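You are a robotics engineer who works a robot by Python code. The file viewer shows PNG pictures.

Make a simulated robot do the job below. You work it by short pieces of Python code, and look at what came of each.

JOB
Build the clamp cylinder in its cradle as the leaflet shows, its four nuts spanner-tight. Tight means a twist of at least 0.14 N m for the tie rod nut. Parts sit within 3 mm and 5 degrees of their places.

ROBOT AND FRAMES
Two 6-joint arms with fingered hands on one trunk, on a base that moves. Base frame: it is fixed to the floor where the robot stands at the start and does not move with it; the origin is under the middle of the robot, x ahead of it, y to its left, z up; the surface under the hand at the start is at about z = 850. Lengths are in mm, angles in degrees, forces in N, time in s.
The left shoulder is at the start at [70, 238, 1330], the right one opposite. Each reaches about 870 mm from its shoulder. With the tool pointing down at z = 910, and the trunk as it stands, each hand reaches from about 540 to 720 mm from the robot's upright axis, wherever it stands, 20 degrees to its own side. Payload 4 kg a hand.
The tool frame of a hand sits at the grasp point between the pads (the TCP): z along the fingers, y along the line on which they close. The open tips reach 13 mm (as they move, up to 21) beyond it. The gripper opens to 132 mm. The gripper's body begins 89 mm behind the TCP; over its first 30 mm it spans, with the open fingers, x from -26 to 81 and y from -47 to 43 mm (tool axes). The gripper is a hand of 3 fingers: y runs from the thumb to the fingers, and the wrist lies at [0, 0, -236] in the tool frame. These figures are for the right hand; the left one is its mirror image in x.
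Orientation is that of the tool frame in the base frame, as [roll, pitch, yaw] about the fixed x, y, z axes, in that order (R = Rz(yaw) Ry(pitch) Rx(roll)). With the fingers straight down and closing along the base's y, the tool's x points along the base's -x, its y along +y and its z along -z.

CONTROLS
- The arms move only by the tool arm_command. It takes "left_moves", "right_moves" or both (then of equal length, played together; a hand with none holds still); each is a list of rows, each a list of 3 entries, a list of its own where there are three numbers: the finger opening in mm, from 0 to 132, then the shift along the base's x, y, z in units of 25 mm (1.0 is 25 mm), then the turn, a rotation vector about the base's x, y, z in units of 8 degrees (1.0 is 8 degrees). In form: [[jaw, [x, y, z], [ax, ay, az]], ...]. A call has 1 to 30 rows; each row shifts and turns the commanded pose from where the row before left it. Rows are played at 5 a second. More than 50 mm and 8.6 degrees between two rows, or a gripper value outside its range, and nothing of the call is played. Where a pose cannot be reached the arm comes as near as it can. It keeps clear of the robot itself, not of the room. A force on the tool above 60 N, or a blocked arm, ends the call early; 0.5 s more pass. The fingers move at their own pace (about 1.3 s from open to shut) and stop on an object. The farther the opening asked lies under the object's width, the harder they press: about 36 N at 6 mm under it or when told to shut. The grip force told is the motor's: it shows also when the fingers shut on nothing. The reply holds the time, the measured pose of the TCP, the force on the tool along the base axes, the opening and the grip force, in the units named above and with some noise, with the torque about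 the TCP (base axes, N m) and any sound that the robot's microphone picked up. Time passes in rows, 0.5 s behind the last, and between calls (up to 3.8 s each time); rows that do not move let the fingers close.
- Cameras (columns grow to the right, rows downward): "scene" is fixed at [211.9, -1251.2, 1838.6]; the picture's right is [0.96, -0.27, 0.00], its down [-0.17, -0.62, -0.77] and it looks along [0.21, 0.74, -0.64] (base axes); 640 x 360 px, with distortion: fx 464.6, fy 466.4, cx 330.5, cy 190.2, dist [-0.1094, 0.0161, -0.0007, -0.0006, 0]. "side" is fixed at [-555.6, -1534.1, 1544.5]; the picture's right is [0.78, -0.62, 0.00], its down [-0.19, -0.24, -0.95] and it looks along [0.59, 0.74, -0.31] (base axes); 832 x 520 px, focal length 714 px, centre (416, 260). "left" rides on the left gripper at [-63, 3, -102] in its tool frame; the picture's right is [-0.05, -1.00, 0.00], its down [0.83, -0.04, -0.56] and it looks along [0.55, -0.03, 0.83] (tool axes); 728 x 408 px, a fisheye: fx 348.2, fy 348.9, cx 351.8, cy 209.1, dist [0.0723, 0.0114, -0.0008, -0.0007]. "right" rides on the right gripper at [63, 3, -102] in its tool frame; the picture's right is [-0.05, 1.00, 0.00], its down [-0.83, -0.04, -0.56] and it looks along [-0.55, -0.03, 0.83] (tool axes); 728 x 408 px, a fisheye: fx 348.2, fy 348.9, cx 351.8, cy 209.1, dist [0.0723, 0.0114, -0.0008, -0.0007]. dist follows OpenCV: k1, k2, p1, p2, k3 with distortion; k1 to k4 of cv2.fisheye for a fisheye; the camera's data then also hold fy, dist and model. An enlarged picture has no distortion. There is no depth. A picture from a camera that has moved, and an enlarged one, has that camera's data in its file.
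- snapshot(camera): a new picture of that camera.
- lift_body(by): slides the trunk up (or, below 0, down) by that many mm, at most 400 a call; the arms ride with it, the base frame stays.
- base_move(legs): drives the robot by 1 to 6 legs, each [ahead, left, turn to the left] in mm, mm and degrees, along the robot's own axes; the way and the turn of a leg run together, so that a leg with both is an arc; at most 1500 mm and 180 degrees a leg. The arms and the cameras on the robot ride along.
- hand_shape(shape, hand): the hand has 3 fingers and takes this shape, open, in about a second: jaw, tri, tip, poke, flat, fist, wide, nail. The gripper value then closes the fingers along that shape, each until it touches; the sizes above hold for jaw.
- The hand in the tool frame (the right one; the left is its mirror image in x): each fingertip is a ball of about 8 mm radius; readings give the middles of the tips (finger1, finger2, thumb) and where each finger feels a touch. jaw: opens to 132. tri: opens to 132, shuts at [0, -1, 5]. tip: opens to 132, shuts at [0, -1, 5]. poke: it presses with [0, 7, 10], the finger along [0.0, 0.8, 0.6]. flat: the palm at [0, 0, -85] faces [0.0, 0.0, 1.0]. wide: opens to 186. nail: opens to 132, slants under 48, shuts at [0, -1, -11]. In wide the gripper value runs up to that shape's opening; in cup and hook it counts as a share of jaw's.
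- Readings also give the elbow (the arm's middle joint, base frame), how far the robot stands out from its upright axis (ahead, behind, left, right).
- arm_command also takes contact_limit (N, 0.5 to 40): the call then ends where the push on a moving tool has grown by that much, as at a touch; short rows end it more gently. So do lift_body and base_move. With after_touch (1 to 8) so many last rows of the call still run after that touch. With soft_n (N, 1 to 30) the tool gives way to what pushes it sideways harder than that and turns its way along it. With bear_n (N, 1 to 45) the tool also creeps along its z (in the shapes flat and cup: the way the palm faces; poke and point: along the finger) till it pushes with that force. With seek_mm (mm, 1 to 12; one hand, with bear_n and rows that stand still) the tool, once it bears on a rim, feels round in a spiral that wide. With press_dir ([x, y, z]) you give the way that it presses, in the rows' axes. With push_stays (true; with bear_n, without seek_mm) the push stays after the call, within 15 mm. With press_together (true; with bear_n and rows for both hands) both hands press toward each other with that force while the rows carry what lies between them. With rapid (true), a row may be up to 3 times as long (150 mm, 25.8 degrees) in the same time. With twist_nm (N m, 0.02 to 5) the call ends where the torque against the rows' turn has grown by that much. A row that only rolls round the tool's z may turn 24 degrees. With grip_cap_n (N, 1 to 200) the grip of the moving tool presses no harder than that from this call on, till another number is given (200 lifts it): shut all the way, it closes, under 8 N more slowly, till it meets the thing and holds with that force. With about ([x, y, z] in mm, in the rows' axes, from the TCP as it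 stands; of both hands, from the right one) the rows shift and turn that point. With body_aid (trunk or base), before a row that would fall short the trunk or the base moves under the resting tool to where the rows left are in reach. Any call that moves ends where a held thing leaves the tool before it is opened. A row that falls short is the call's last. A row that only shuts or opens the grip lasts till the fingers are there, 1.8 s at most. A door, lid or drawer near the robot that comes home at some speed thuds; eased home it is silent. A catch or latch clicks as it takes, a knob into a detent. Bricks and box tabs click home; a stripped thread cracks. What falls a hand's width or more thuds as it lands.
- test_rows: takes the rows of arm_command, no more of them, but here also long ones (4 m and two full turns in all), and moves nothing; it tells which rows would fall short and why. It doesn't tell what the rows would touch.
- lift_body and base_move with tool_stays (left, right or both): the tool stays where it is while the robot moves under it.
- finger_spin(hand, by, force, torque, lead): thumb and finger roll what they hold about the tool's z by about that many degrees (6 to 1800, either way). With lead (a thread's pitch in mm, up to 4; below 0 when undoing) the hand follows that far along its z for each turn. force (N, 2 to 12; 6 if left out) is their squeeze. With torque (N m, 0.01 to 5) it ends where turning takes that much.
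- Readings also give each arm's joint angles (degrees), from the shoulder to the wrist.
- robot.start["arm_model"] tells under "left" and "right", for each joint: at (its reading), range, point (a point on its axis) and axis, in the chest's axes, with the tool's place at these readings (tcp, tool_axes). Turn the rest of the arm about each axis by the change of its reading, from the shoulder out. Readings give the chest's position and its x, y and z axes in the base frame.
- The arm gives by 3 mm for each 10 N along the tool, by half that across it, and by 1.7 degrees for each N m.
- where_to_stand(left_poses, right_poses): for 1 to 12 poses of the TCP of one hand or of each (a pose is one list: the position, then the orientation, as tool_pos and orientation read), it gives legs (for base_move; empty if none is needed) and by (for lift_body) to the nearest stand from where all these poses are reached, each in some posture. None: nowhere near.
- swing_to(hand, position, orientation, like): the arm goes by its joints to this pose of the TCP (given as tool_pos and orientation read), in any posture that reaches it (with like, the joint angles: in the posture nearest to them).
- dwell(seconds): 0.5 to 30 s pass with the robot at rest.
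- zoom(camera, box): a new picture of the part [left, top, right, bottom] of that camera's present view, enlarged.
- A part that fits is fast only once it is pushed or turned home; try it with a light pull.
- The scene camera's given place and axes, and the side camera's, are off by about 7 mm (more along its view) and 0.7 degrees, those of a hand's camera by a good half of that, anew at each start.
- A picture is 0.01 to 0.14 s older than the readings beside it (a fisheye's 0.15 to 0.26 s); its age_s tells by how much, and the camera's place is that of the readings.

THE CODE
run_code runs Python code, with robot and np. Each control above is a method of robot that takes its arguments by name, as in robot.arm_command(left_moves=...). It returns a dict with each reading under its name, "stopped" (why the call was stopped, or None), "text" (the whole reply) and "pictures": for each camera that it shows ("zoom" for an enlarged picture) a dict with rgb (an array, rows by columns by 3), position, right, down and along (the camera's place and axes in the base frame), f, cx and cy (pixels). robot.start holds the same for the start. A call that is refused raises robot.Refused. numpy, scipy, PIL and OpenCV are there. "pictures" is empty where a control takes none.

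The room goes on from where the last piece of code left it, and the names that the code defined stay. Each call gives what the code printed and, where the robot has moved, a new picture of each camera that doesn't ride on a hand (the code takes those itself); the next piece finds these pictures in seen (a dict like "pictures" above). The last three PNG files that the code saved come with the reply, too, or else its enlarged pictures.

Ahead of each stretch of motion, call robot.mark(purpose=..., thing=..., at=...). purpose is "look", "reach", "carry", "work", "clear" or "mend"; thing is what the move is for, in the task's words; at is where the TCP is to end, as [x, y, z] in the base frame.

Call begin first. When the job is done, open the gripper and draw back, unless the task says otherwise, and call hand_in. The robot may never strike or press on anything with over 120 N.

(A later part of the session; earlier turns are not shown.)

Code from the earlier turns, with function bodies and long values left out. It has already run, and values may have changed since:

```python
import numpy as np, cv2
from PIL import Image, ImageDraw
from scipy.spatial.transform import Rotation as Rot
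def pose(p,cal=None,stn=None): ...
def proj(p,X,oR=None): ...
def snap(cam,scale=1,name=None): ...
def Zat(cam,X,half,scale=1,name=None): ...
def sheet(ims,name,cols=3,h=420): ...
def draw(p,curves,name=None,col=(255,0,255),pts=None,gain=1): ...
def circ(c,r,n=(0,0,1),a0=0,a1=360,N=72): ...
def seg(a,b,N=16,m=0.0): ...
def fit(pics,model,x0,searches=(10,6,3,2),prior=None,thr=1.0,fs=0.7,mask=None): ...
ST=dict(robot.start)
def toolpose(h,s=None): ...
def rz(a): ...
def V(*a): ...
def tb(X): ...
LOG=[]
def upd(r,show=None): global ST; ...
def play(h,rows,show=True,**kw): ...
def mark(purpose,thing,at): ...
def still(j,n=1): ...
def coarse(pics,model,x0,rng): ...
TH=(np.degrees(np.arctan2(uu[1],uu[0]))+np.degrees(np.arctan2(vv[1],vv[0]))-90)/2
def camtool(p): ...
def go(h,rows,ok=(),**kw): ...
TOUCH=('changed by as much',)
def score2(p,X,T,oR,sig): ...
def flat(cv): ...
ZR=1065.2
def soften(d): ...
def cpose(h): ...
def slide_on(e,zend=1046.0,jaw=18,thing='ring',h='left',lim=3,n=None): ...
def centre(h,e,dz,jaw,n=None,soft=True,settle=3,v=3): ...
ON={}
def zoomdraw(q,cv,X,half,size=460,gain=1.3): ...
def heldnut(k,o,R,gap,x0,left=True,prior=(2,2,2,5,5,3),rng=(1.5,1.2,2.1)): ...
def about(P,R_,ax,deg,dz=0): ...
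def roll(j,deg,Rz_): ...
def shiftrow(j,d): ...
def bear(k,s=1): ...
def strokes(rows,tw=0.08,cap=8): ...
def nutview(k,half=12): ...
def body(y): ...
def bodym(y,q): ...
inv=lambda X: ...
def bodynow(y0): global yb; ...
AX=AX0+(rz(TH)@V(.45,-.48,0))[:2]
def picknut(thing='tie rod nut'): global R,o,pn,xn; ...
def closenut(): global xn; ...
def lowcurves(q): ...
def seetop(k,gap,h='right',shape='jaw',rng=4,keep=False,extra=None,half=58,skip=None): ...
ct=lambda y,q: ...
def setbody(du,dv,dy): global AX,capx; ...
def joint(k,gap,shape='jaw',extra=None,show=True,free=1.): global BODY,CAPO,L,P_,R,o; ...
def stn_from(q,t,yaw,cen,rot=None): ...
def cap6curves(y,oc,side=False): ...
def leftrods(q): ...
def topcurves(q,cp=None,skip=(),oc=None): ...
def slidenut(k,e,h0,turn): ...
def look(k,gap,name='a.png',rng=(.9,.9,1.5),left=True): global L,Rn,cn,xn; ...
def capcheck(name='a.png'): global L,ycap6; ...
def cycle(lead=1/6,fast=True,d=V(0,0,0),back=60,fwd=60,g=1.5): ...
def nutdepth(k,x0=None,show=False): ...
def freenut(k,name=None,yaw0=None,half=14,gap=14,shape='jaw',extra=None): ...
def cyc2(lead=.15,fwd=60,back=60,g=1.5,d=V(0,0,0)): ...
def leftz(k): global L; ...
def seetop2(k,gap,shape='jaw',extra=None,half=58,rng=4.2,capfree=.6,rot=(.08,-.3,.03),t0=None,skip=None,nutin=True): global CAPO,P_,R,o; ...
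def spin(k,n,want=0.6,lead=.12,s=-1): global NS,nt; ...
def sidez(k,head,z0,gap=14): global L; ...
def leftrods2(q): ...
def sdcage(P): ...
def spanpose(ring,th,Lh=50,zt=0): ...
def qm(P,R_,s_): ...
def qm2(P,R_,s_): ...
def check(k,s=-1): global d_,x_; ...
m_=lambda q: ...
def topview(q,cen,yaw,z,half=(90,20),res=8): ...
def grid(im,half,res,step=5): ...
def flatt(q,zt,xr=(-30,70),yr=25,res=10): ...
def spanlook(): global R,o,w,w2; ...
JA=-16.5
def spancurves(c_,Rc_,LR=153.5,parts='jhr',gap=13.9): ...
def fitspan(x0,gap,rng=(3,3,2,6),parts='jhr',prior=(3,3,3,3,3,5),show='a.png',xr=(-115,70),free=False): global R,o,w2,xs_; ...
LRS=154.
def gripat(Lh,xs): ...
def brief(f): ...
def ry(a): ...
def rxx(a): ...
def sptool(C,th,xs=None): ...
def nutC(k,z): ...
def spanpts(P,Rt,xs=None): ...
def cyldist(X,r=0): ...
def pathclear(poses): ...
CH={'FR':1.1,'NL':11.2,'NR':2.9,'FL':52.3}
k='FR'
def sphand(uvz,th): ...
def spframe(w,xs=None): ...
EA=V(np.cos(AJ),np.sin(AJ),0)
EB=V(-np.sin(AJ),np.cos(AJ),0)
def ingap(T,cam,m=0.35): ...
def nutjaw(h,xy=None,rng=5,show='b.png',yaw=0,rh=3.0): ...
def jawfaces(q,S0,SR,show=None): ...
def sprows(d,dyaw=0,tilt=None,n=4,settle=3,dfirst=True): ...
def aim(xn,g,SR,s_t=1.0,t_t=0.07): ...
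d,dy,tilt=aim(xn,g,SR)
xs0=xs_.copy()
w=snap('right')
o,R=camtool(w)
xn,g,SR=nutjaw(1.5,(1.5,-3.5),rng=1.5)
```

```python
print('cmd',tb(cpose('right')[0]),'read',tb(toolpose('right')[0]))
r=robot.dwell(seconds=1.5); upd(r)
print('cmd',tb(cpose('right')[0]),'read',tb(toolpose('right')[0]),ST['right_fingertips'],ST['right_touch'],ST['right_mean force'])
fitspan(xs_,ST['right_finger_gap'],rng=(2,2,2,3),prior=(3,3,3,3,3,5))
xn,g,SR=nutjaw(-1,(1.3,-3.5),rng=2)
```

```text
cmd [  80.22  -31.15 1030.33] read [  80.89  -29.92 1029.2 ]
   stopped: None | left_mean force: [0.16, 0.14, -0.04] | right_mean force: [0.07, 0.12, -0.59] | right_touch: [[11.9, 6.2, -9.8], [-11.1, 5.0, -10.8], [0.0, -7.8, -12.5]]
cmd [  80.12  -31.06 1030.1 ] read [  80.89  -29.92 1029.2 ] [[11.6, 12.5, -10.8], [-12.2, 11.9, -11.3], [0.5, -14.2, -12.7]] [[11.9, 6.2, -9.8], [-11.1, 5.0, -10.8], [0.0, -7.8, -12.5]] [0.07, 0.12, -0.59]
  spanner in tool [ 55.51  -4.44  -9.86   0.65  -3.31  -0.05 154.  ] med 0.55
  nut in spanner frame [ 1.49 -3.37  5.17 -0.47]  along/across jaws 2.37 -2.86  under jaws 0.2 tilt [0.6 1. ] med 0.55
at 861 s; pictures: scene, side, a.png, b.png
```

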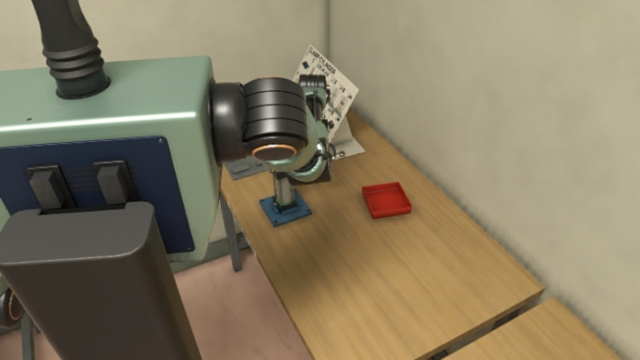

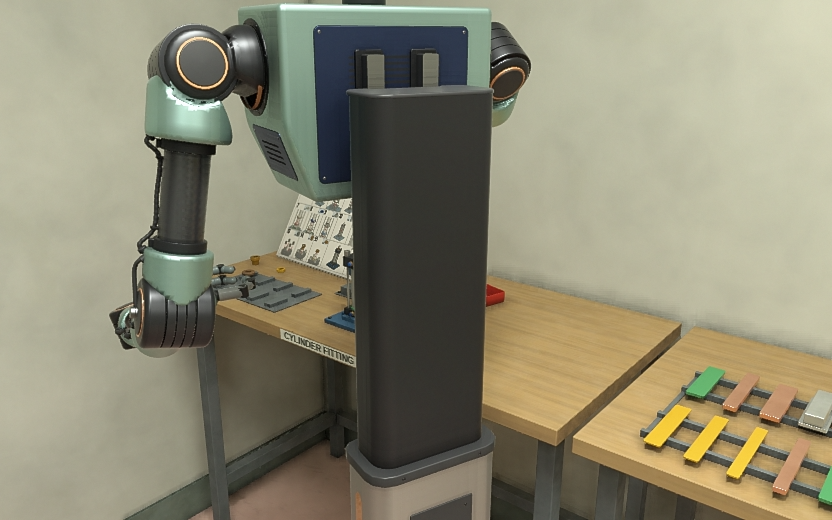

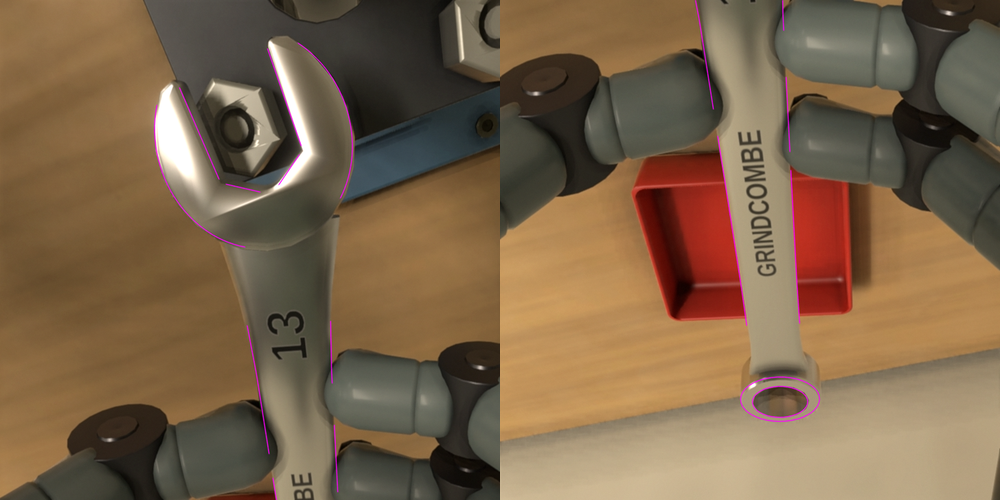

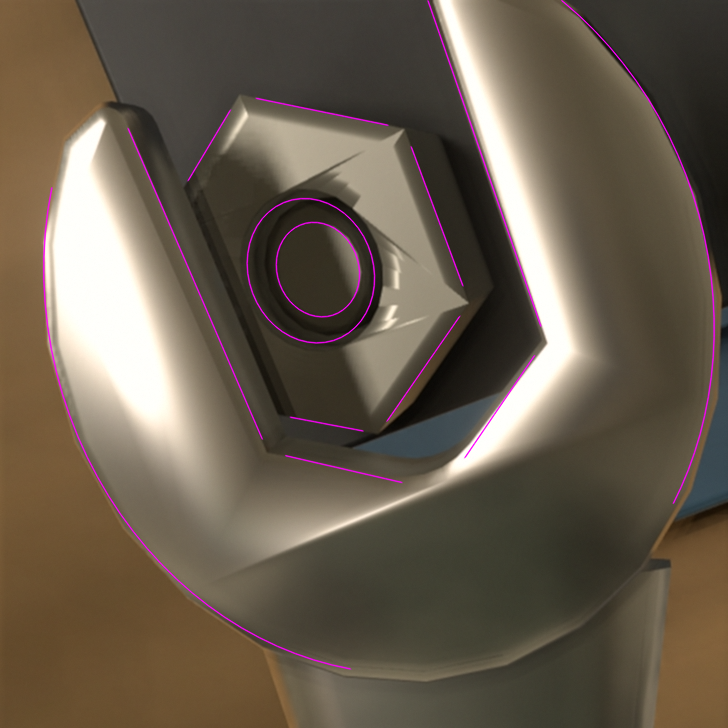

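```python
print(type(LOG),len(LOG)); e=LOG[-2]; print(type(e)); 
print(e.keys() if isinstance(e,dict) else str(e)[:600])
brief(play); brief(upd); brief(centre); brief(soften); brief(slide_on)
```

```text
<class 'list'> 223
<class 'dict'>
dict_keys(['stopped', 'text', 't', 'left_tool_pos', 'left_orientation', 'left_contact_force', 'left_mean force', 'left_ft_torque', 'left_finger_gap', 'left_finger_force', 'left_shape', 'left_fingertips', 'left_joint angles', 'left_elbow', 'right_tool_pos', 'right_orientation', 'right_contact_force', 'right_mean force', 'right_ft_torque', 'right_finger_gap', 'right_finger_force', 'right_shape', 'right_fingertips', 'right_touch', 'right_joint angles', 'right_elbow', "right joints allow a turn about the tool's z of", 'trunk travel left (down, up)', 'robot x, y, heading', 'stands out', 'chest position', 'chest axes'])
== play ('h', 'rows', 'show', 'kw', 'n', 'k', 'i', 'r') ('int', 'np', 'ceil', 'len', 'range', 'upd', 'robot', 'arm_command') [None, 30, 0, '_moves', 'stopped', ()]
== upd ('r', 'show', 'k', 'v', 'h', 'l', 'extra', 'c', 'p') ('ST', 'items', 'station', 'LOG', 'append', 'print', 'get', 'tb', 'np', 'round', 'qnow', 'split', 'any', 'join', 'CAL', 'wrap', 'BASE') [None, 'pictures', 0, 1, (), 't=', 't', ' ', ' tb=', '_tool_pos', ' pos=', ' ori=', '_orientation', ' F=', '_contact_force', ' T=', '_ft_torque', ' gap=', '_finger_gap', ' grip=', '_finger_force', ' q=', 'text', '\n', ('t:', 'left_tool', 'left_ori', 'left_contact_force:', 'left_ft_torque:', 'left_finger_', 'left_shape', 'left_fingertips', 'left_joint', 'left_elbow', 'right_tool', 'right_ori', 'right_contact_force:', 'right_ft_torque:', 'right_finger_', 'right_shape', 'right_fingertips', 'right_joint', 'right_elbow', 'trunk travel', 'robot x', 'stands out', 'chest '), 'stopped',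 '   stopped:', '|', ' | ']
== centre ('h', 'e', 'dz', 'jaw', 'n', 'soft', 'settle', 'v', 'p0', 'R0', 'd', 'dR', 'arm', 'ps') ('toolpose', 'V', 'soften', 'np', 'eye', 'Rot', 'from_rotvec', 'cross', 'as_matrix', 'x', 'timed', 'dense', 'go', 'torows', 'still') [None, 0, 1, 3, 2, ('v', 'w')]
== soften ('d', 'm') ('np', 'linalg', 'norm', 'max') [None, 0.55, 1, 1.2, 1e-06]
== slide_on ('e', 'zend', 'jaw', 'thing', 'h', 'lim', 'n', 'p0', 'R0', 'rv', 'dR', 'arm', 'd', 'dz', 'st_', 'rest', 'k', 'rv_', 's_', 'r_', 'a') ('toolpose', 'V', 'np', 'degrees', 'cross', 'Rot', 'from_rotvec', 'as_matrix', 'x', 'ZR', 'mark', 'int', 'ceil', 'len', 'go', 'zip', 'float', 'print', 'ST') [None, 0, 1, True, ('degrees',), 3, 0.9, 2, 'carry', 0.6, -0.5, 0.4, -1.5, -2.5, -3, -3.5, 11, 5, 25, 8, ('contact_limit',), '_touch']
at 861 s; pictures: none, as the robot has not moved
```

```python
def look(h=0,xy=(1.5,0),rng=3.5):
    fitspan(xs_,ST['right_finger_gap'],rng=(2,2,2,3),prior=(3,3,3,3,3,5),show=None) if False else fitspan(xs_,ST['right_finger_gap'],rng=(2,2,2,3),prior=(3,3,3,3,3,5),show='b.png')
    return nutjaw(h,xy,rng=rng)
d,dy,tilt=aim(xn,g,SR,s_t=2.0); print(d,soften(d))
r=go('right',sprows(soften(d),n=3,settle=3),ok=TOUCH)
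print(ST['right_fingertips'])
xn,g,SR=look(0,(1.8,-0.8),2.8)
```

```text
[ 0.28 -2.94  0.  ] [ 0.17 -1.74  0.  ]
t=862.6 right tb=[  81.64  -31.62 1031.6 ] pos=[451.5, -175.3, 1031.6] ori=[-179.7, -2.5, 176.0] F=[0.3, 0.4, -0.7] T=[0.01, 0.03, -0.01] gap=9.5 grip=10.5 q=[ 36.  12.  61.  12. -98. -10.]
   stopped: None | left_mean force: [0.17, -0.06, -0.05] | right_mean force: [-0.08, 0.24, -0.67] | right_touch: [[11.3, 6.3, -10.2], [-11.3, 5.7, -10.3], [-0.1, -7.9, -12.5]] | right joints allow a turn about the tool's z of: [180.0, -160.0]
[[11.6, 12.5, -10.8], [-12.2, 11.9, -11.3], [0.5, -14.2, -12.7]]
  spanner in tool [ 55.53  -4.44  -9.87   0.63  -3.29  -0.06 154.  ] med 0.53
  nut in spanner frame [ 2.16 -1.5   5.52 -0.37]  along/across jaws 2.47 -0.88  under jaws 0.5 tilt [0.7 0.9] med 0.50
at 863 s; pictures: scene, side, b.png
```

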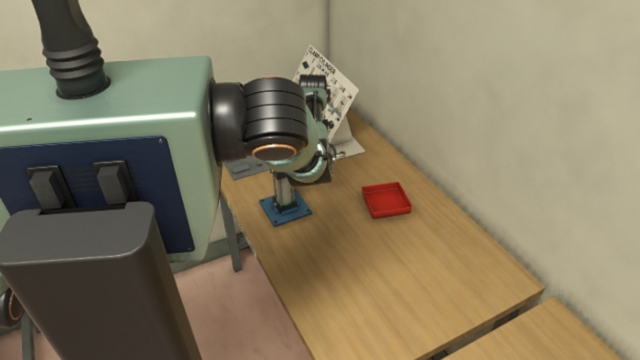

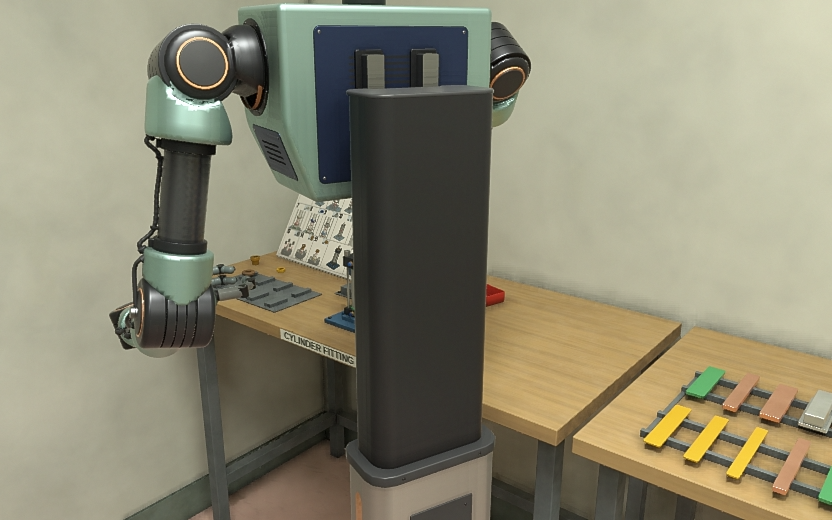

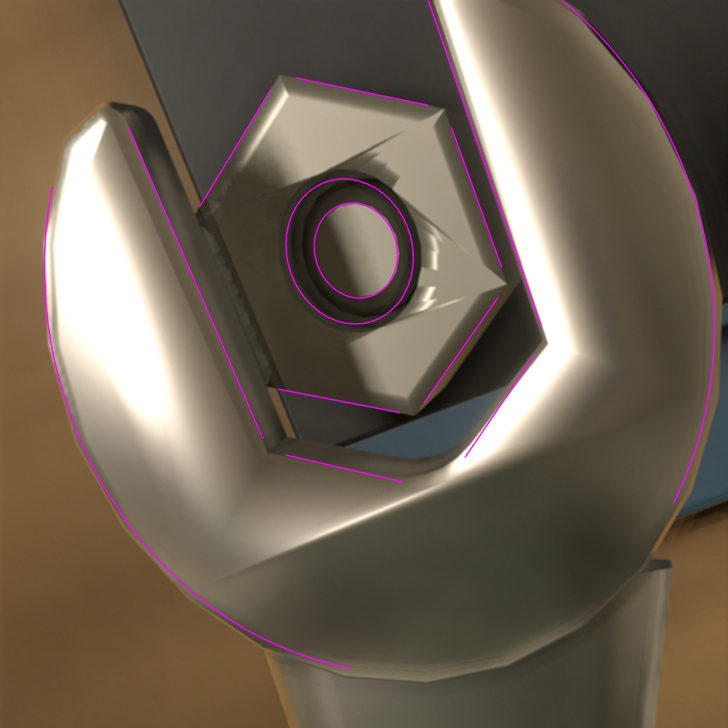

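```python
def hexpts(c,hd,r=7.5):
    an=np.radians(hd+TH+np.arange(7)*60); return c+np.c_[r*np.cos(an),r*np.sin(an),0*an]
def lefth(k,xn,SR,name='l.png',h0=None):
    q=Zat('left',nutC(k,1040),30); oc=pose(q)[0]
    def nutcv(d):
        cv=[]
        for j in CH:
            c=nutC(j,ON[j])+d; H=hexpts(c,CH[j]); 
            vis=[i for i in range(6) if ((H[i]+H[i+1])/2-c)@(oc-c)>0.25*6.5*np.linalg.norm(oc-c)]
            if j in('NR','NL'):
                for i in vis: cv.append(seg(H[i]-V(0,0,13.9),H[i+1]-V(0,0,13.9),12))
            side=np.cross(c-oc,V(0,0,1)); side/=np.linalg.norm(side); t=(H[:6]-c)@side
            for i in (t.argmin(),t.argmax()): cv.append(seg(H[i]-V(0,0,7),H[i]-V(0,0,1.2) if j in('FR','FL') else H[i]-V(0,0,13),12))
        a=V(AX[0],AX[1],ZR)+d
        return cv
    e1=np.cross(nutC(k,1040)-oc,V(0,0,1)); e1/=np.linalg.norm(e1)
    m=lambda x,p:nutcv(e1*x[0]+V(0,0,x[1]))
    x=coarse([q],m,np.zeros(2),{0:(8,0.5),1:(8,0.5)})
    x=x[0] if isinstance(x,tuple) else x
    x,inf=fit([q],m,x,searches=(5,3,2),prior=(2,2))
    d=e1*x[0]+V(0,0,x[1])
    h=xn[2]-5 if h0 is None else h0
    S0=nutC(k,ON[k])+d-SR@V(xn[0],xn[1],5+h)
    cv=m(x,q)
    ol=[np.array([s*EA+t*EB+V(0,0,z) for s,t in pts]) for z in(0,5) for pts in ([(-4,6.9),(10,6.9),(10.3,9)],[(-4,-6.9),(10,-6.9),(10.3,-9)])]
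    im=draw(q,cv+[S0+c@SR.T for c in ol]+[hexpts(nutC(k,ON[k])+d,CH[k],7.0)],gain=1.3)
    uv=proj(q,nutC(k,ON[k])+d); uv=np.ravel(uv); a,b=int(uv[0]),int(uv[1])
    raw=np.clip(q['rgb']*1.3,0,255).astype(np.uint8)
    cr=lambda I:cv2.resize(np.ascontiguousarray(I[max(b-120,0):b+120,max(a-140,0):a+140]),None,fx=2,fy=2,interpolation=cv2.INTER_CUBIC)
    Image.fromarray(np.hstack([cr(im),cr(raw)])).save(name); print('  left shift',x.round(2),'px/mm',np.linalg.norm(np.ravel(proj(q,nutC(k,1040)))-np.ravel(proj(q,nutC(k,1041))))*2)
lefth(k,xn,SR)
```

```text
left shift [-0.9  -4.39] px/mm 11.49202804402999
at 863 s; pictures: l.png
```

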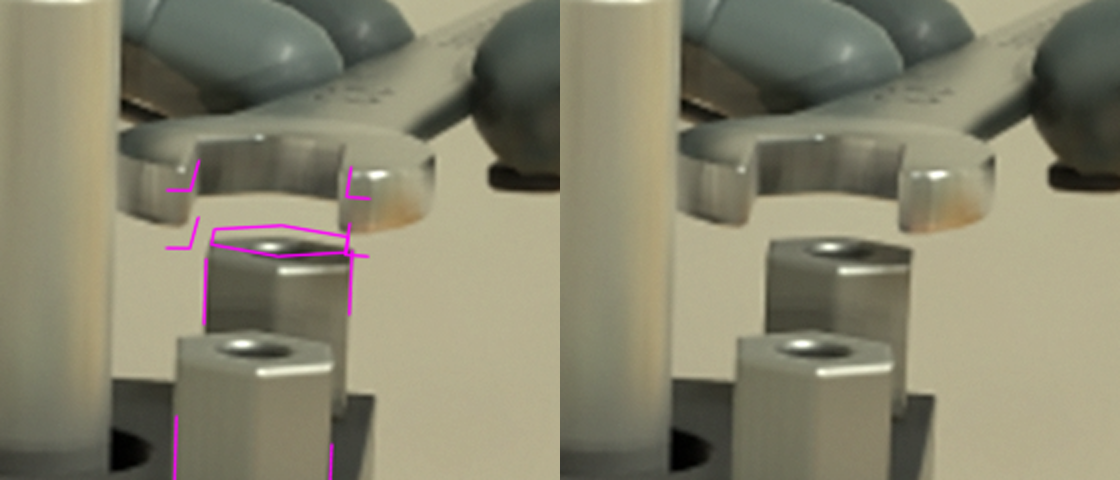

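```python
NRAD=7.72
def nutjaw(h,xy=None,rng=5,show='b.png',yaw=0,rh=3.15,zs=1.0):
    w=snap('right'); S0,SR=spframe(w)
    q=Zat('right',S0+SR@V(-1,0,3),17)
    S0,SR=spframe(q)
    OR=pose(q); cam=SR.T@(OR[0]-S0)
    up=SR.T@V(0,0,-1); Rn=Rot.align_vectors([up],[[0,0,1]])[0].as_matrix()
    def curves(x):
        c=V(x[0],x[1],x[2]); an=np.radians(JA+x[3]+np.arange(7)*60)
        H=c+np.c_[NRAD*np.cos(an),NRAD*np.sin(an),0*an+0.55]@Rn.T
        cv=[np.linspace(H[i]*0.9+H[i+1]*0.1,H[i]*0.1+H[i+1]*0.9,16) for i in range(6)]
        t=np.radians(np.arange(0,361,8))
        cv.append(c+np.c_[rh*np.cos(t),rh*np.sin(t),0*t+0.3]@Rn.T)
        cv.append(c+np.c_[2.1*np.cos(t),2.1*np.sin(t),0*t+2.2]@Rn.T)
        return cv
    def cutm(x):
        keep=[]
        for i,c in enumerate(curves(x)):
            ok=ingap(c,cam); j=0
            while j<len(c):
                if ok[j]:
                    e=j
                    while e<len(c) and ok[e]: e+=1
                    if e-j>=4: keep.append((i,j,e))
                    j=e
                else: j+=1
        return keep
    x=np.r_[(0,0) if xy is None else xy,5+h,yaw]; best=(-1,None)
    for dx in np.arange(-rng,rng+.01,0.35):
        for dy in np.arange(-rng,rng+.01,0.35):
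            y=x+np.r_[dx,dy,0,0]; cv=curves(y); kp=cutm(y)
            if len(kp)<2 or not any(i==7 for i,a,b in kp): continue
            X,T=flat([S0+cv[i][a:b]@SR.T for i,a,b in kp]); sc=score2(q,X,T,OR,4)*np.sqrt(len(X))
            if sc>best[0]: best=(sc,y)
    x=best[1]
    for it in range(2):
        kp=cutm(x)
        m=lambda y,p:[S0+curves(y)[i][a:b]@SR.T for i,a,b in kp]
        x,inf=fit([q],m,x,searches=(10,6,4) if it==0 else (5,4),prior=(2,2,zs,6))
    Image.fromarray(draw(q,m(x,q)+spancurves(S0,SR,LRS,parts='j'))).save(show)
    g=x[:3]+up*(5-x[2])/up[2]
    print('  nut in spanner frame',x.round(2),' along/across jaws %.2f %.2f  under jaws %.1f'%(g@EA,g@EB,x[2]-5),'tilt',np.degrees(up[:2]).round(1),'med %.2f'%inf['med'])
    return x,g,SR
xn,g,SR=nutjaw(3.8,(2,-1.9),rng=1)
d,dy,tilt=aim(xn,g,SR,s_t=2.3); print(d)
r=go('right',sprows(d*0.8+V(0,0,-2.8),n=3,settle=3),ok=TOUCH)
print(ST['right_fingertips'])
xn,g,SR=look(1,(2,-0.6),2.1)
lefth(k,xn,SR)
```

```text
nut in spanner frame [ 2.11 -1.91  8.26 -0.35]  along/across jaws 2.55 -1.29  under jaws 3.3 tilt [0.7 0.9] med 0.40
[ 0.06 -1.38  0.  ]
t=863.9 right tb=[  80.54  -31.99 1027.  ] pos=[450.5, -175.9, 1027.0] ori=[-179.7, -2.5, 176.0] F=[0.6, -0.2, -0.9] T=[0.0, 0.05, 0.01] gap=9.5 grip=10.4 q=[ 36.  12.  61.  12. -98. -10.]
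   stopped: None | left_mean force: [-0.28, -0.4, -0.29] | right_mean force: [-0.29, 0.3, -0.55] | right_touch: [[11.4, 6.0, -11.0], [-11.4, 5.2, -11.0], [0.3, -8.6, -12.1]] | right joints allow a turn about the tool's z of: [180.0, -160.0]
[[11.6, 12.5, -10.8], [-12.2, 11.9, -11.3], [0.5, -14.2, -12.7]]
  spanner in tool [ 55.31  -4.21 -10.92  -1.12  -2.84   0.03 154.  ] med 0.64
  nut in spanner frame [ 2.15 -1.59  5.84 -0.51]  along/across jaws 2.51 -0.91  under jaws 0.8 tilt [ 0.2 -0.7] med 0.53
  left shift [-0.99 -4.46] px/mm 11.49216371245528
at 864 s; pictures: scene, side, b.png, l.png
```

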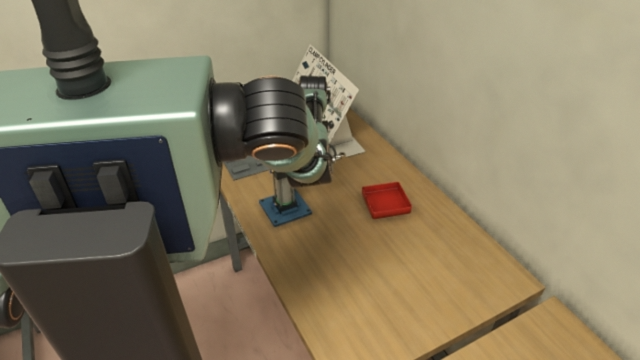

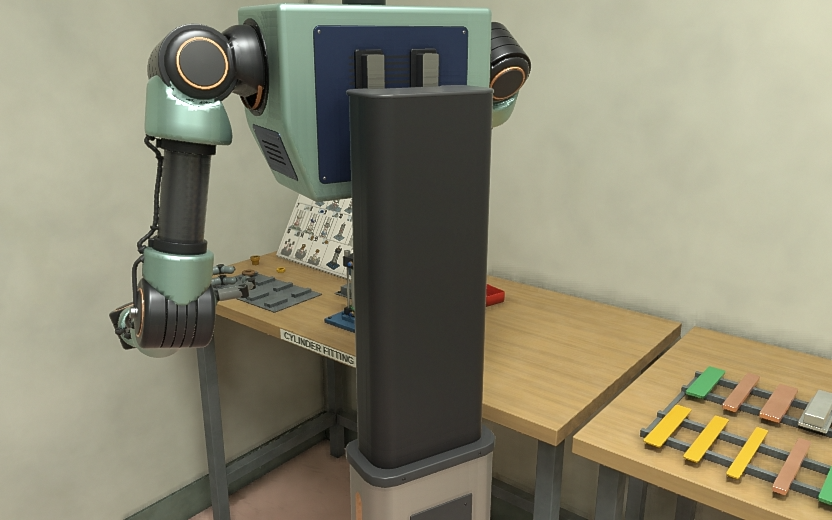

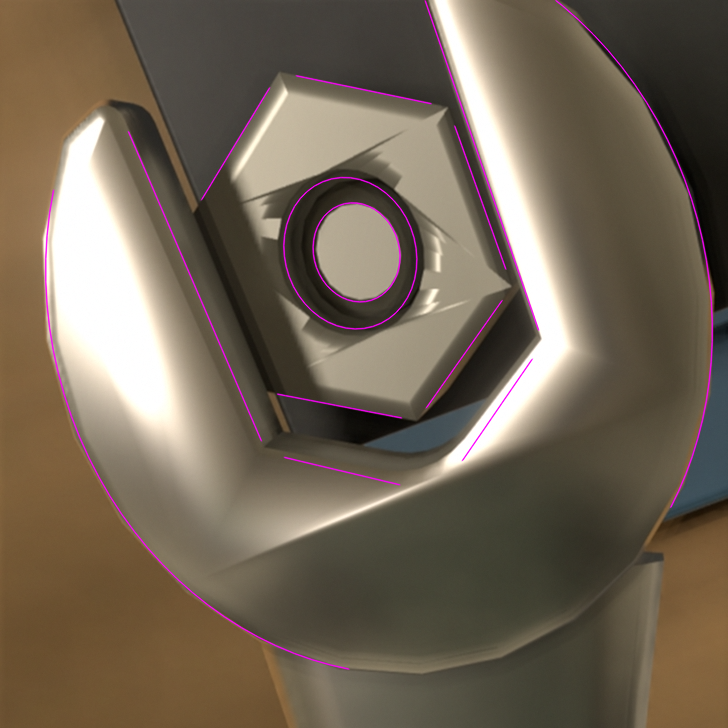

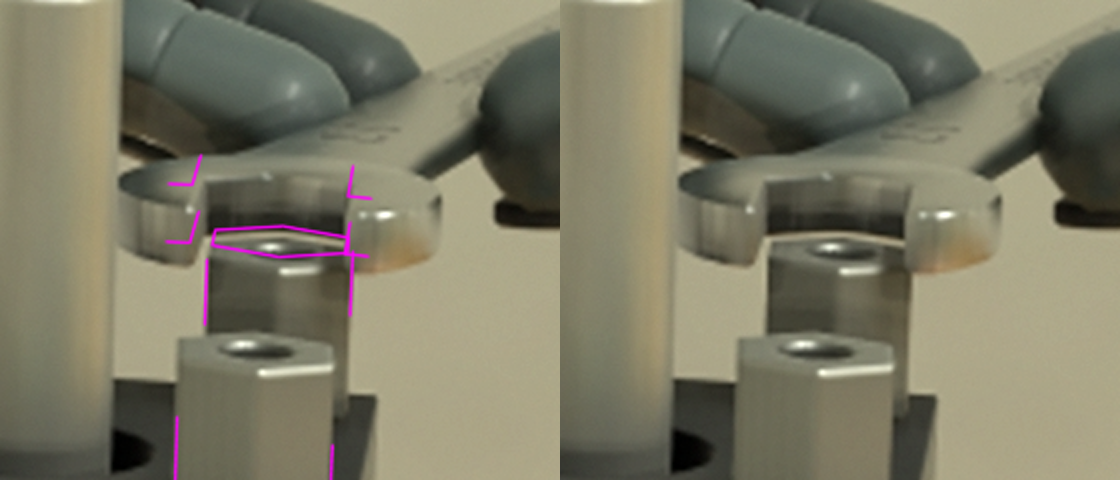

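```python
d,dy,tilt=aim(xn,g,SR,s_t=2.3); print(d)
r=go('right',sprows(d*1.0+V(0,0,-1.0),n=3,settle=2),ok=TOUCH)
print(ST['right_fingertips'])
xn,g,SR=look(-0.5,(2.2,-0.6),1.4)
lefth(k,xn,SR)
```

```text
[ 0.01 -1.    0.  ]
t=865.1 right tb=[  79.02  -34.21 1027.5 ] pos=[449.5, -178.4, 1027.5] ori=[-179.7, -2.5, 176.0] F=[-0.6, 0.4, -0.6] T=[0.03, -0.02, 0.01] gap=9.6 grip=9.7 q=[ 36.  12.  61.  12. -98. -10.]
   stopped: None | left_mean force: [-0.46, -0.08, -0.01] | right_mean force: [0.46, 0.5, -0.89] | right_touch: [[12.8, 6.4, -11.4], [-10.7, 6.3, -11.4], [0.4, -7.7, -12.5]] | right joints allow a turn about the tool's z of: [180.0, -160.0]
[[11.6, 12.5, -10.8], [-12.2, 11.9, -11.3], [0.5, -14.2, -12.7]]
  spanner in tool [ 55.28  -3.55 -10.61  -0.75  -3.01   0.72 154.  ] med 0.67
  nut in spanner frame [ 1.72 -0.67  5.21 -1.02]  along/across jaws 1.84 -0.15  under jaws 0.2 tilt [ 0.4 -0.4] med 0.97
  left shift [-1.15 -4.48] px/mm 11.492101540068063
at 865 s; pictures: scene, side, b.png, l.png
```

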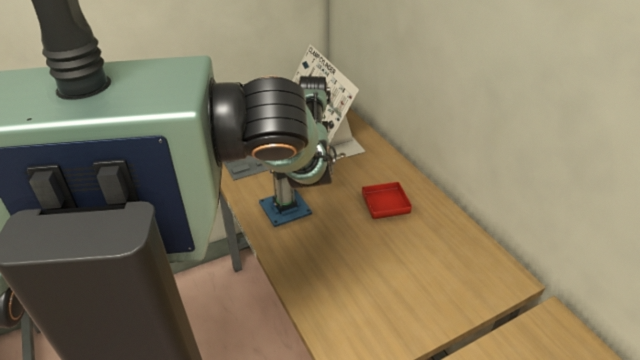

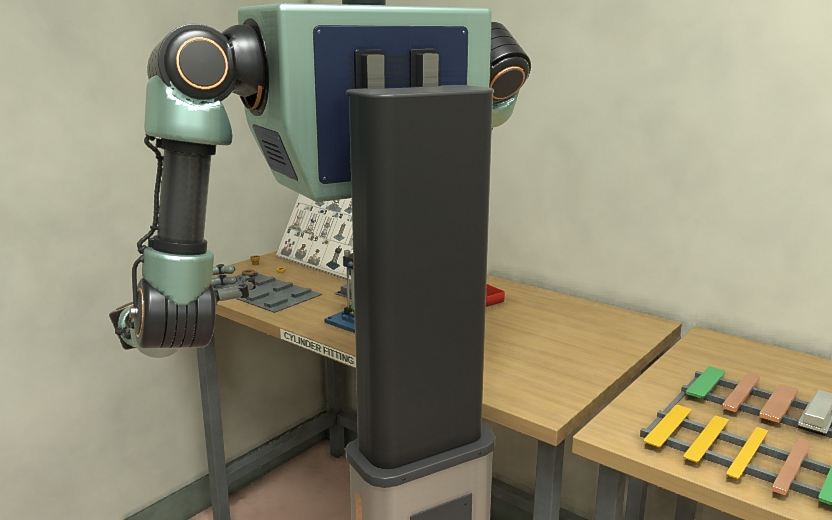

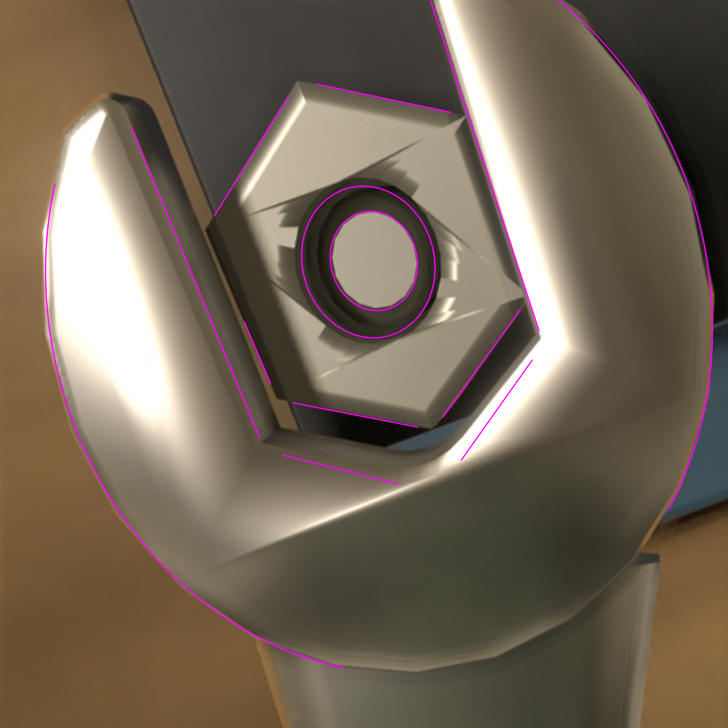

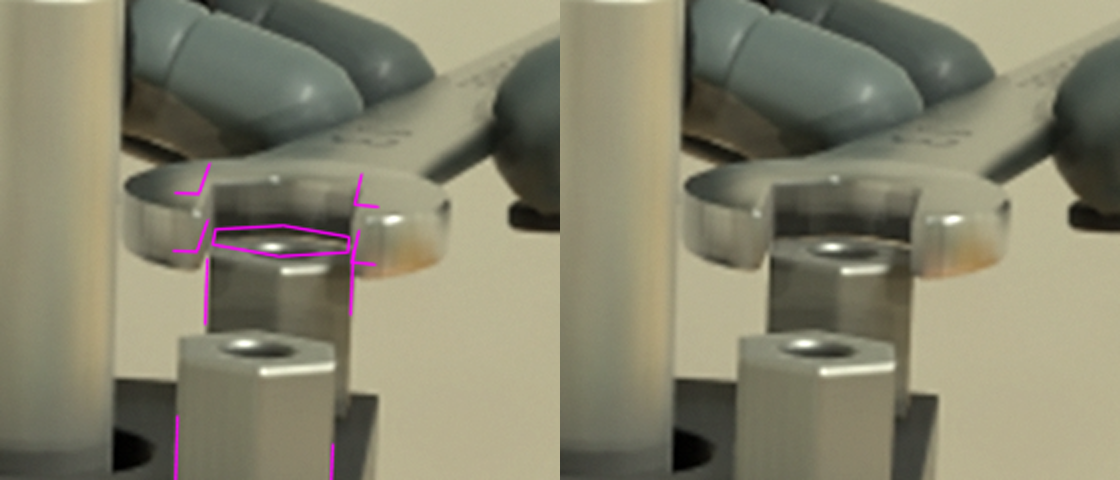

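```python
rows=[shiftrow(0,V(0,0,-z)) for z in (0.8,1.2,1.7,1.9,1.4)]+still(0,3)
r=go('right',rows,ok=TOUCH,contact_limit=2.0)
print(ST['right_fingertips'])
fitspan(xs_,ST['right_finger_gap'],rng=(2,2,2,3),prior=(3,3,3,3,3,5),show='a.png')
xn,g,SR=nutjaw(-6,(1.7,-0.5),rng=1.05)
lefth(k,xn,SR)
```

```text
t=866.9 right tb=[  80.08  -34.04 1018.8 ] pos=[450.5, -178.0, 1018.8] ori=[-179.7, -2.5, 176.0] F=[0.0, 1.3, -1.1] T=[-0.01, 0.02, -0.02] gap=9.4 grip=10.3 q=[ 36.  12.  60.  12. -96. -10.]
   stopped: None | left_mean force: [-0.12, -0.33, 0.0] | right_mean force: [-0.24, 0.75, -0.42] | right_touch: [[12.0, 6.7, -10.8], [-10.8, 6.1, -10.8], [0.1, -7.9, -12.1]] | right joints allow a turn about the tool's z of: [180.0, -160.0]
[[11.6, 12.5, -10.8], [-12.2, 11.9, -11.3], [0.5, -14.2, -12.7]]
  spanner in tool [ 55.86  -3.87  -8.99  -6.12  -2.53   0.56 154.  ] med 0.7
  nut in spanner frame [ 1.8  -0.41 -1.88  6.54]  along/across jaws 2.02 -0.56  under jaws -6.9 tilt [-0.1 -5.8] med 0.87
  left shift [-1.13 -4.53] px/mm 11.489908733484947
at 867 s; pictures: scene, side, a.png, b.png, l.png
```

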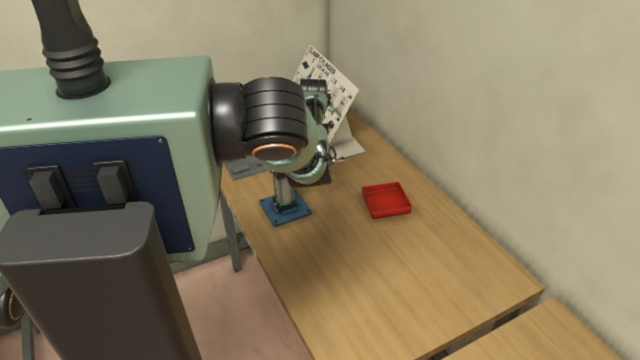

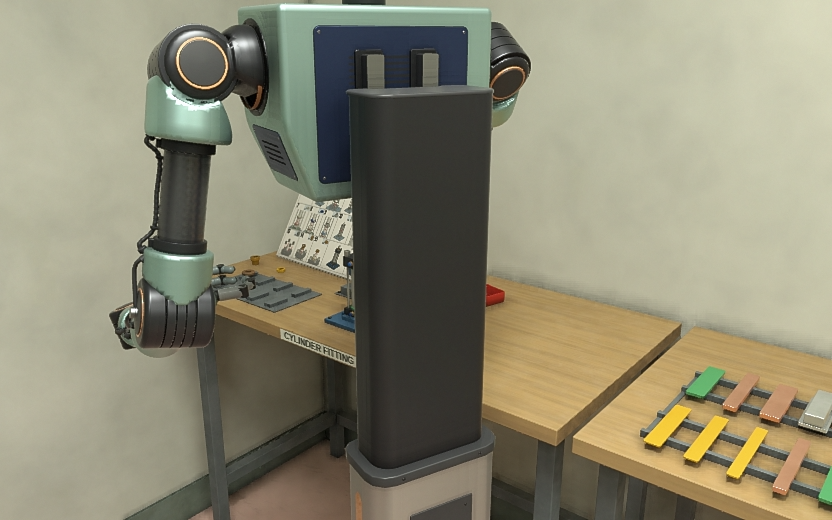

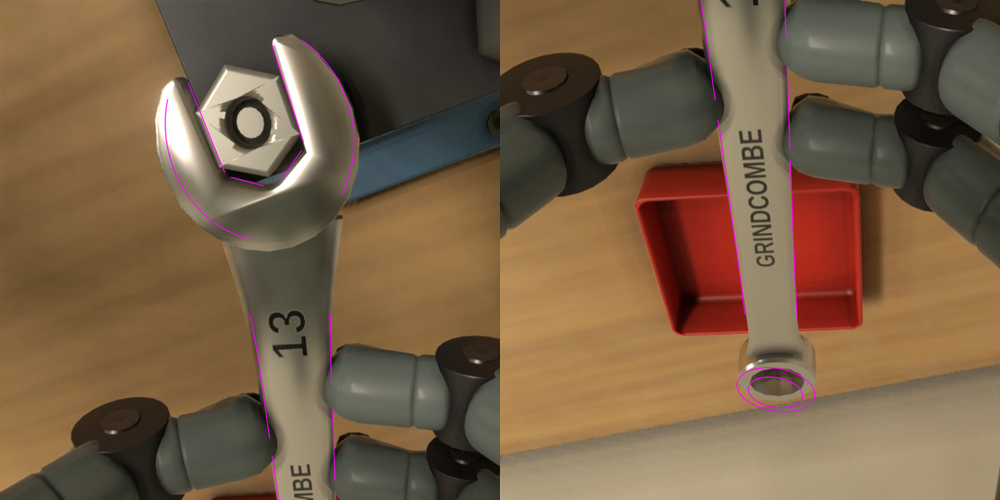

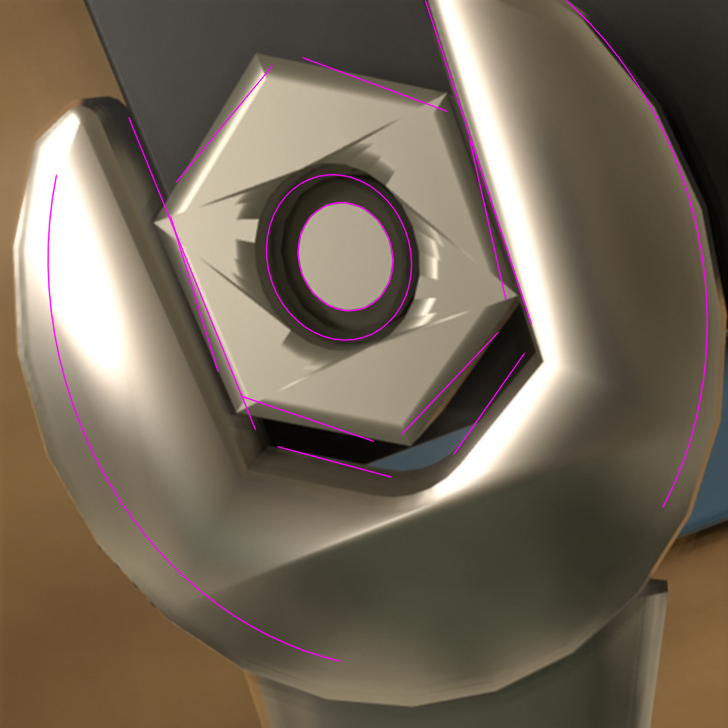

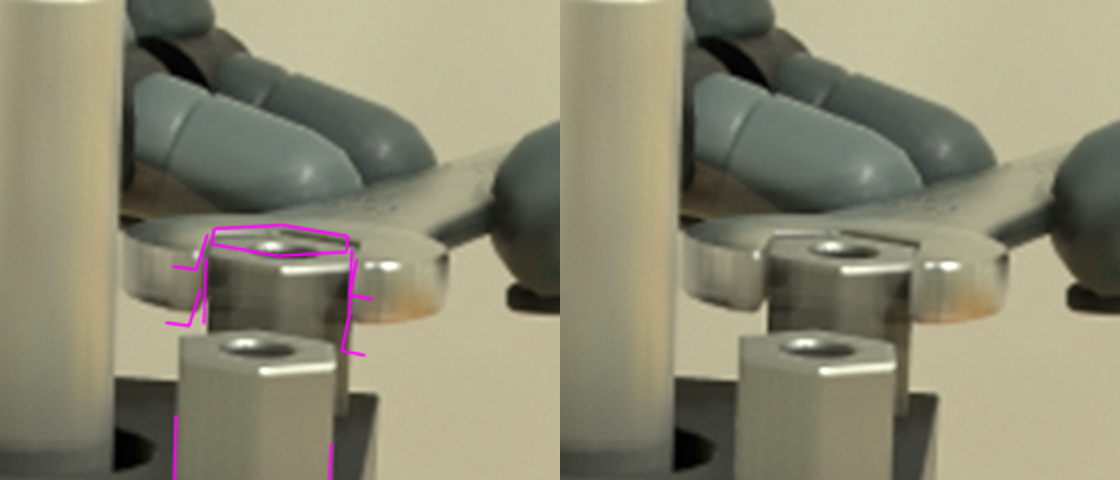

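```python
def turnrows(deg,cen,n=4,settle=3,extra=V(0,0,0)):
    """turn by deg about the vertical through the tool point cen"""
    o,R=toolpose('right'); c=R@np.asarray(cen,float)
    a=deg*(0.5-0.5*np.cos(np.pi*np.arange(n+1)/n)) if n<=6 else deg*np.interp(np.arange(n+1),[0,1,n-1,n],[0,.5/(n-1),1-.5/(n-1),1])
    P=[c-rz(x)@c+extra*(x/deg) for x in a]
    return [[0.0,list(map(float,(P[i+1]-P[i])/25)),[0.0,0.0,float(a[i+1]-a[i])/8]] for i in range(n)]+still(0,settle)
NC=V(57.1,-4.1,-11)
def twist(show=True):
    o,R=toolpose('right'); F=np.array(ST['right_mean force']); T=np.array(ST['right_ft_torque'])
    r_=-(R@NC)/1000; tn=T[2]+np.cross(r_,F)[2]
    ft=F@R[:,1]; fr=F@R[:,0]
    if show: print('  twist %.3f (couple %.3f, sideways %.2f N, along %.2f N, z %.2f) heading %.1f'%(tn,T[2],ft,fr,F[2],np.degrees(np.arctan2(-R[1,0],-R[0,0]))-TH),ST['right_fingertips'])
    return tn
def jawpic(name='a.png'):
    w=snap('right'); o,R=camtool(w)
    a=Zat('right',o+R@V(44,0,-11),32); b=Zat('left',V(AX[0],AX[1],1030),40)
    sheet([a['rgb'],b['rgb']],name,2,520)
twist()
mark('work','tie rod nut',cpose('right')[0]+(lambda c:c-rz(-30)@c)(toolpose('right')[1]@NC))
r=go('right',still(0,1)+turnrows(-9,NC,n=5),ok=TOUCH+('torque','twist'),grip_cap_n=16,twist_nm=0.2)
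twist(); jawpic()
```

```text
twist 0.023 (couple -0.020, sideways 0.73 N, along 0.27 N, z -0.42) heading -16.5 [[11.6, 12.5, -10.8], [-12.2, 11.9, -11.3], [0.5, -14.2, -12.7]]
t=868.8 right tb=[  78.13  -41.9  1019.6 ] pos=[450.3, -186.1, 1019.6] ori=[-180.0, -2.3, 167.1] F=[-0.7, 1.2, -0.7] T=[0.01, -0.01, 0.03] gap=8.1 grip=16.3 q=[ 33.  12.  64.  13. -97.  -0.]
   stopped: None | left_mean force: [0.11, 0.36, 0.18] | right_mean force: [-1.36, 1.8, -0.96] | right_touch: [[11.1, 6.3, -10.9], [-12.3, 5.6, -10.7], [0.5, -7.9, -13.0]] | right joints allow a turn about the tool's z of: [170.0, -170.0]
  twist 0.119 (couple 0.030, sideways 1.45 N, along 1.69 N, z -0.96) heading -25.4 [[12.1, 12.4, -9.6], [-12.2, 11.9, -11.3], [-0.2, -14.5, -13.4]]
at 869 s; pictures: scene, side, a.png
```

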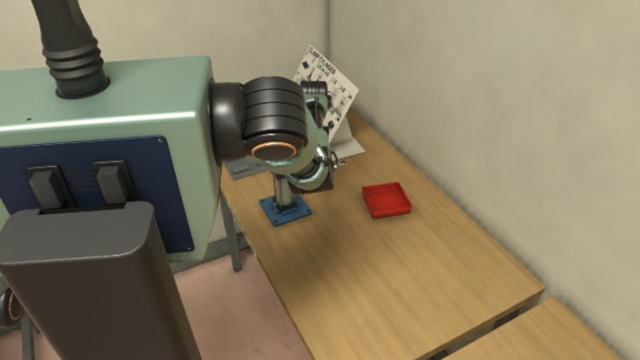

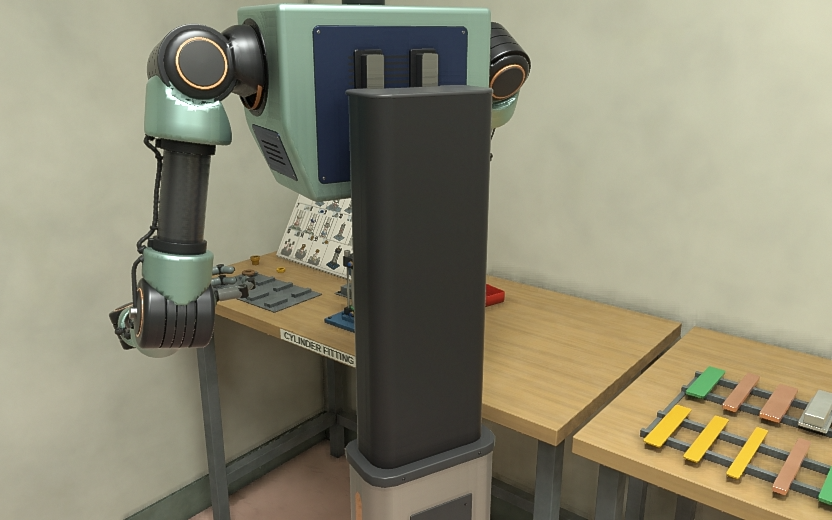

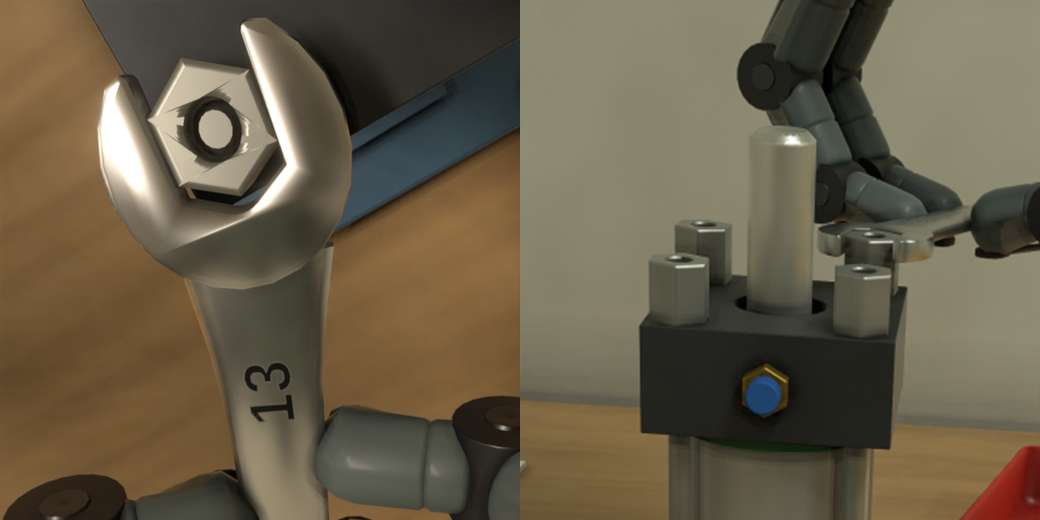

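```python
def nutcap(k,hd0,show='a.png',zt=-11.5):
    """corner heading of nut k against the top cap's edges, from the right camera"""
    w=snap('right'); o,R=camtool(w)
    q=Zat('right',o+R@V(46,0,-5),42); o,R=camtool(q); OR=pose(q); oc=OR[0]
    q2=Zat('right',o+R@V(55,-3,-11),15)
    c0=o+R@V(NC[0],NC[1],zt)
    sx,sy={'NR':(-1,-1),'FR':(1,-1),'FL':(1,1),'NL':(-1,1)}[k]
    def ncv(x):
        c=c0+x[:3]; H=hexpts(c-V(0,0,0.55),x[3],NRAD)
        return [np.linspace(H[i]*.88+H[i+1]*.12,H[i]*.12+H[i+1]*.88,14) for i in range(6)]+[circ(c-V(0,0,0.3),3.15,V(0,0,1)),circ(c-V(0,0,2.2),2.1,V(0,0,1))]
    best=(-1,None); O2=pose(q2)
    for dx in np.arange(-3.5,3.6,0.5):
        for dy in np.arange(-3.5,3.6,0.5):
            X,T=flat(ncv(np.r_[dx,dy,0,0])[6:]); sc=score2(q2,X,T,O2,4)
            if sc>best[0]: best=(sc,np.r_[dx,dy,0,hd0])
    x=best[1]; best=(-1,None)
    for a in np.arange(-30,30,1.5):
        for dz in (-3,-1.5,0,1.5,3):
            dd=(oc-c0-x[:3]); y=np.r_[x[:3]+dd*dz/dd[2],hd0+a]; X,T=flat(ncv(y)); sc=score2(q2,X,T,O2,3)
            if sc>best[0]: best=(sc,y)
    x,inf=fit([q2],lambda y,p:ncv(y),best[1],searches=(8,5,4),prior=(2,2,2,5))
    c=c0+x[:3]
    def ccv(y):
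        Rb=rz(TH+y[0]); cc=c-V(0,0,14.3)
        A=cc+Rb@V(sx*y[1],sy*y[2],0)
        return [np.linspace(A,A+Rb@V(-sx*62,0,0),125),np.linspace(A,A+Rb@V(0,-sy*62,0),125)]
    def keep(y):
        kp=[]
        for i,cv in enumerate(ccv(y)):
            T=(cv-o)@R; cam=(oc-o)@R; f=(-9-cam[2])/(T[:,2]-cam[2]); P=cam+(T-cam)*f[:,None]
            hid=(np.hypot(P[:,0]-54,P[:,1]+3)<19)|((P[:,0]<54)&(np.abs(P[:,1]+1)<13))|(P[:,0]<24)
            uv=proj(q,cv); H_,W_=q['rgb'].shape[:2]; ok=~hid&(uv[:,0]>8)&(uv[:,0]<W_-8)&(uv[:,1]>8)&(uv[:,1]<H_-8)
            j=0
            while j<len(cv):
                if ok[j]:
                    e=j
                    while e<len(cv) and ok[e]: e+=1
                    if e-j>=6: kp.append((i,j,e))
                    j=e
                else: j+=1
        return kp
    y=np.r_[0,9,9.]; kp=keep(y)
    m=lambda y,p:[ccv(y)[i][a:b] for i,a,b in kp]
    best=(-1,None)
    for a in np.arange(-5,5.1,1):
        for u in np.arange(7,12.1,0.5):
            for v in np.arange(7,12.1,0.5):
                X,T=flat(m(np.r_[a,u,v],q)); sc=score2(q,X,T,OR,2)
                if sc>best[0]: best=(sc,np.r_[a,u,v])
    y,inf2=fit([q],m,best[1],searches=(5,3,2),prior=(3,1,1))
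    sheet([draw(q,ncv(x)+m(y,q),gain=1.2),draw(q2,ncv(x))],show,2,520)
    t=(c-o)@R
    print('  nut heading %.1f cap yaw %.1f (edges %.1f %.1f) -> against cap %.1f;'%(x[3],y[0],y[1],y[2],x[3]-y[0]),'nut in tool',t.round(1),'med %.2f %.2f'%(inf['med'],inf2['med']))
    return x[3],y[0],t
nutcap('FR',-2)
```

```text
nut heading -2.7 cap yaw -0.9 (edges 8.6 8.8) -> against cap -1.8; nut in tool [ 58.   -5.4 -14.1] med 1.64 0.13
at 869 s; pictures: a.png
```

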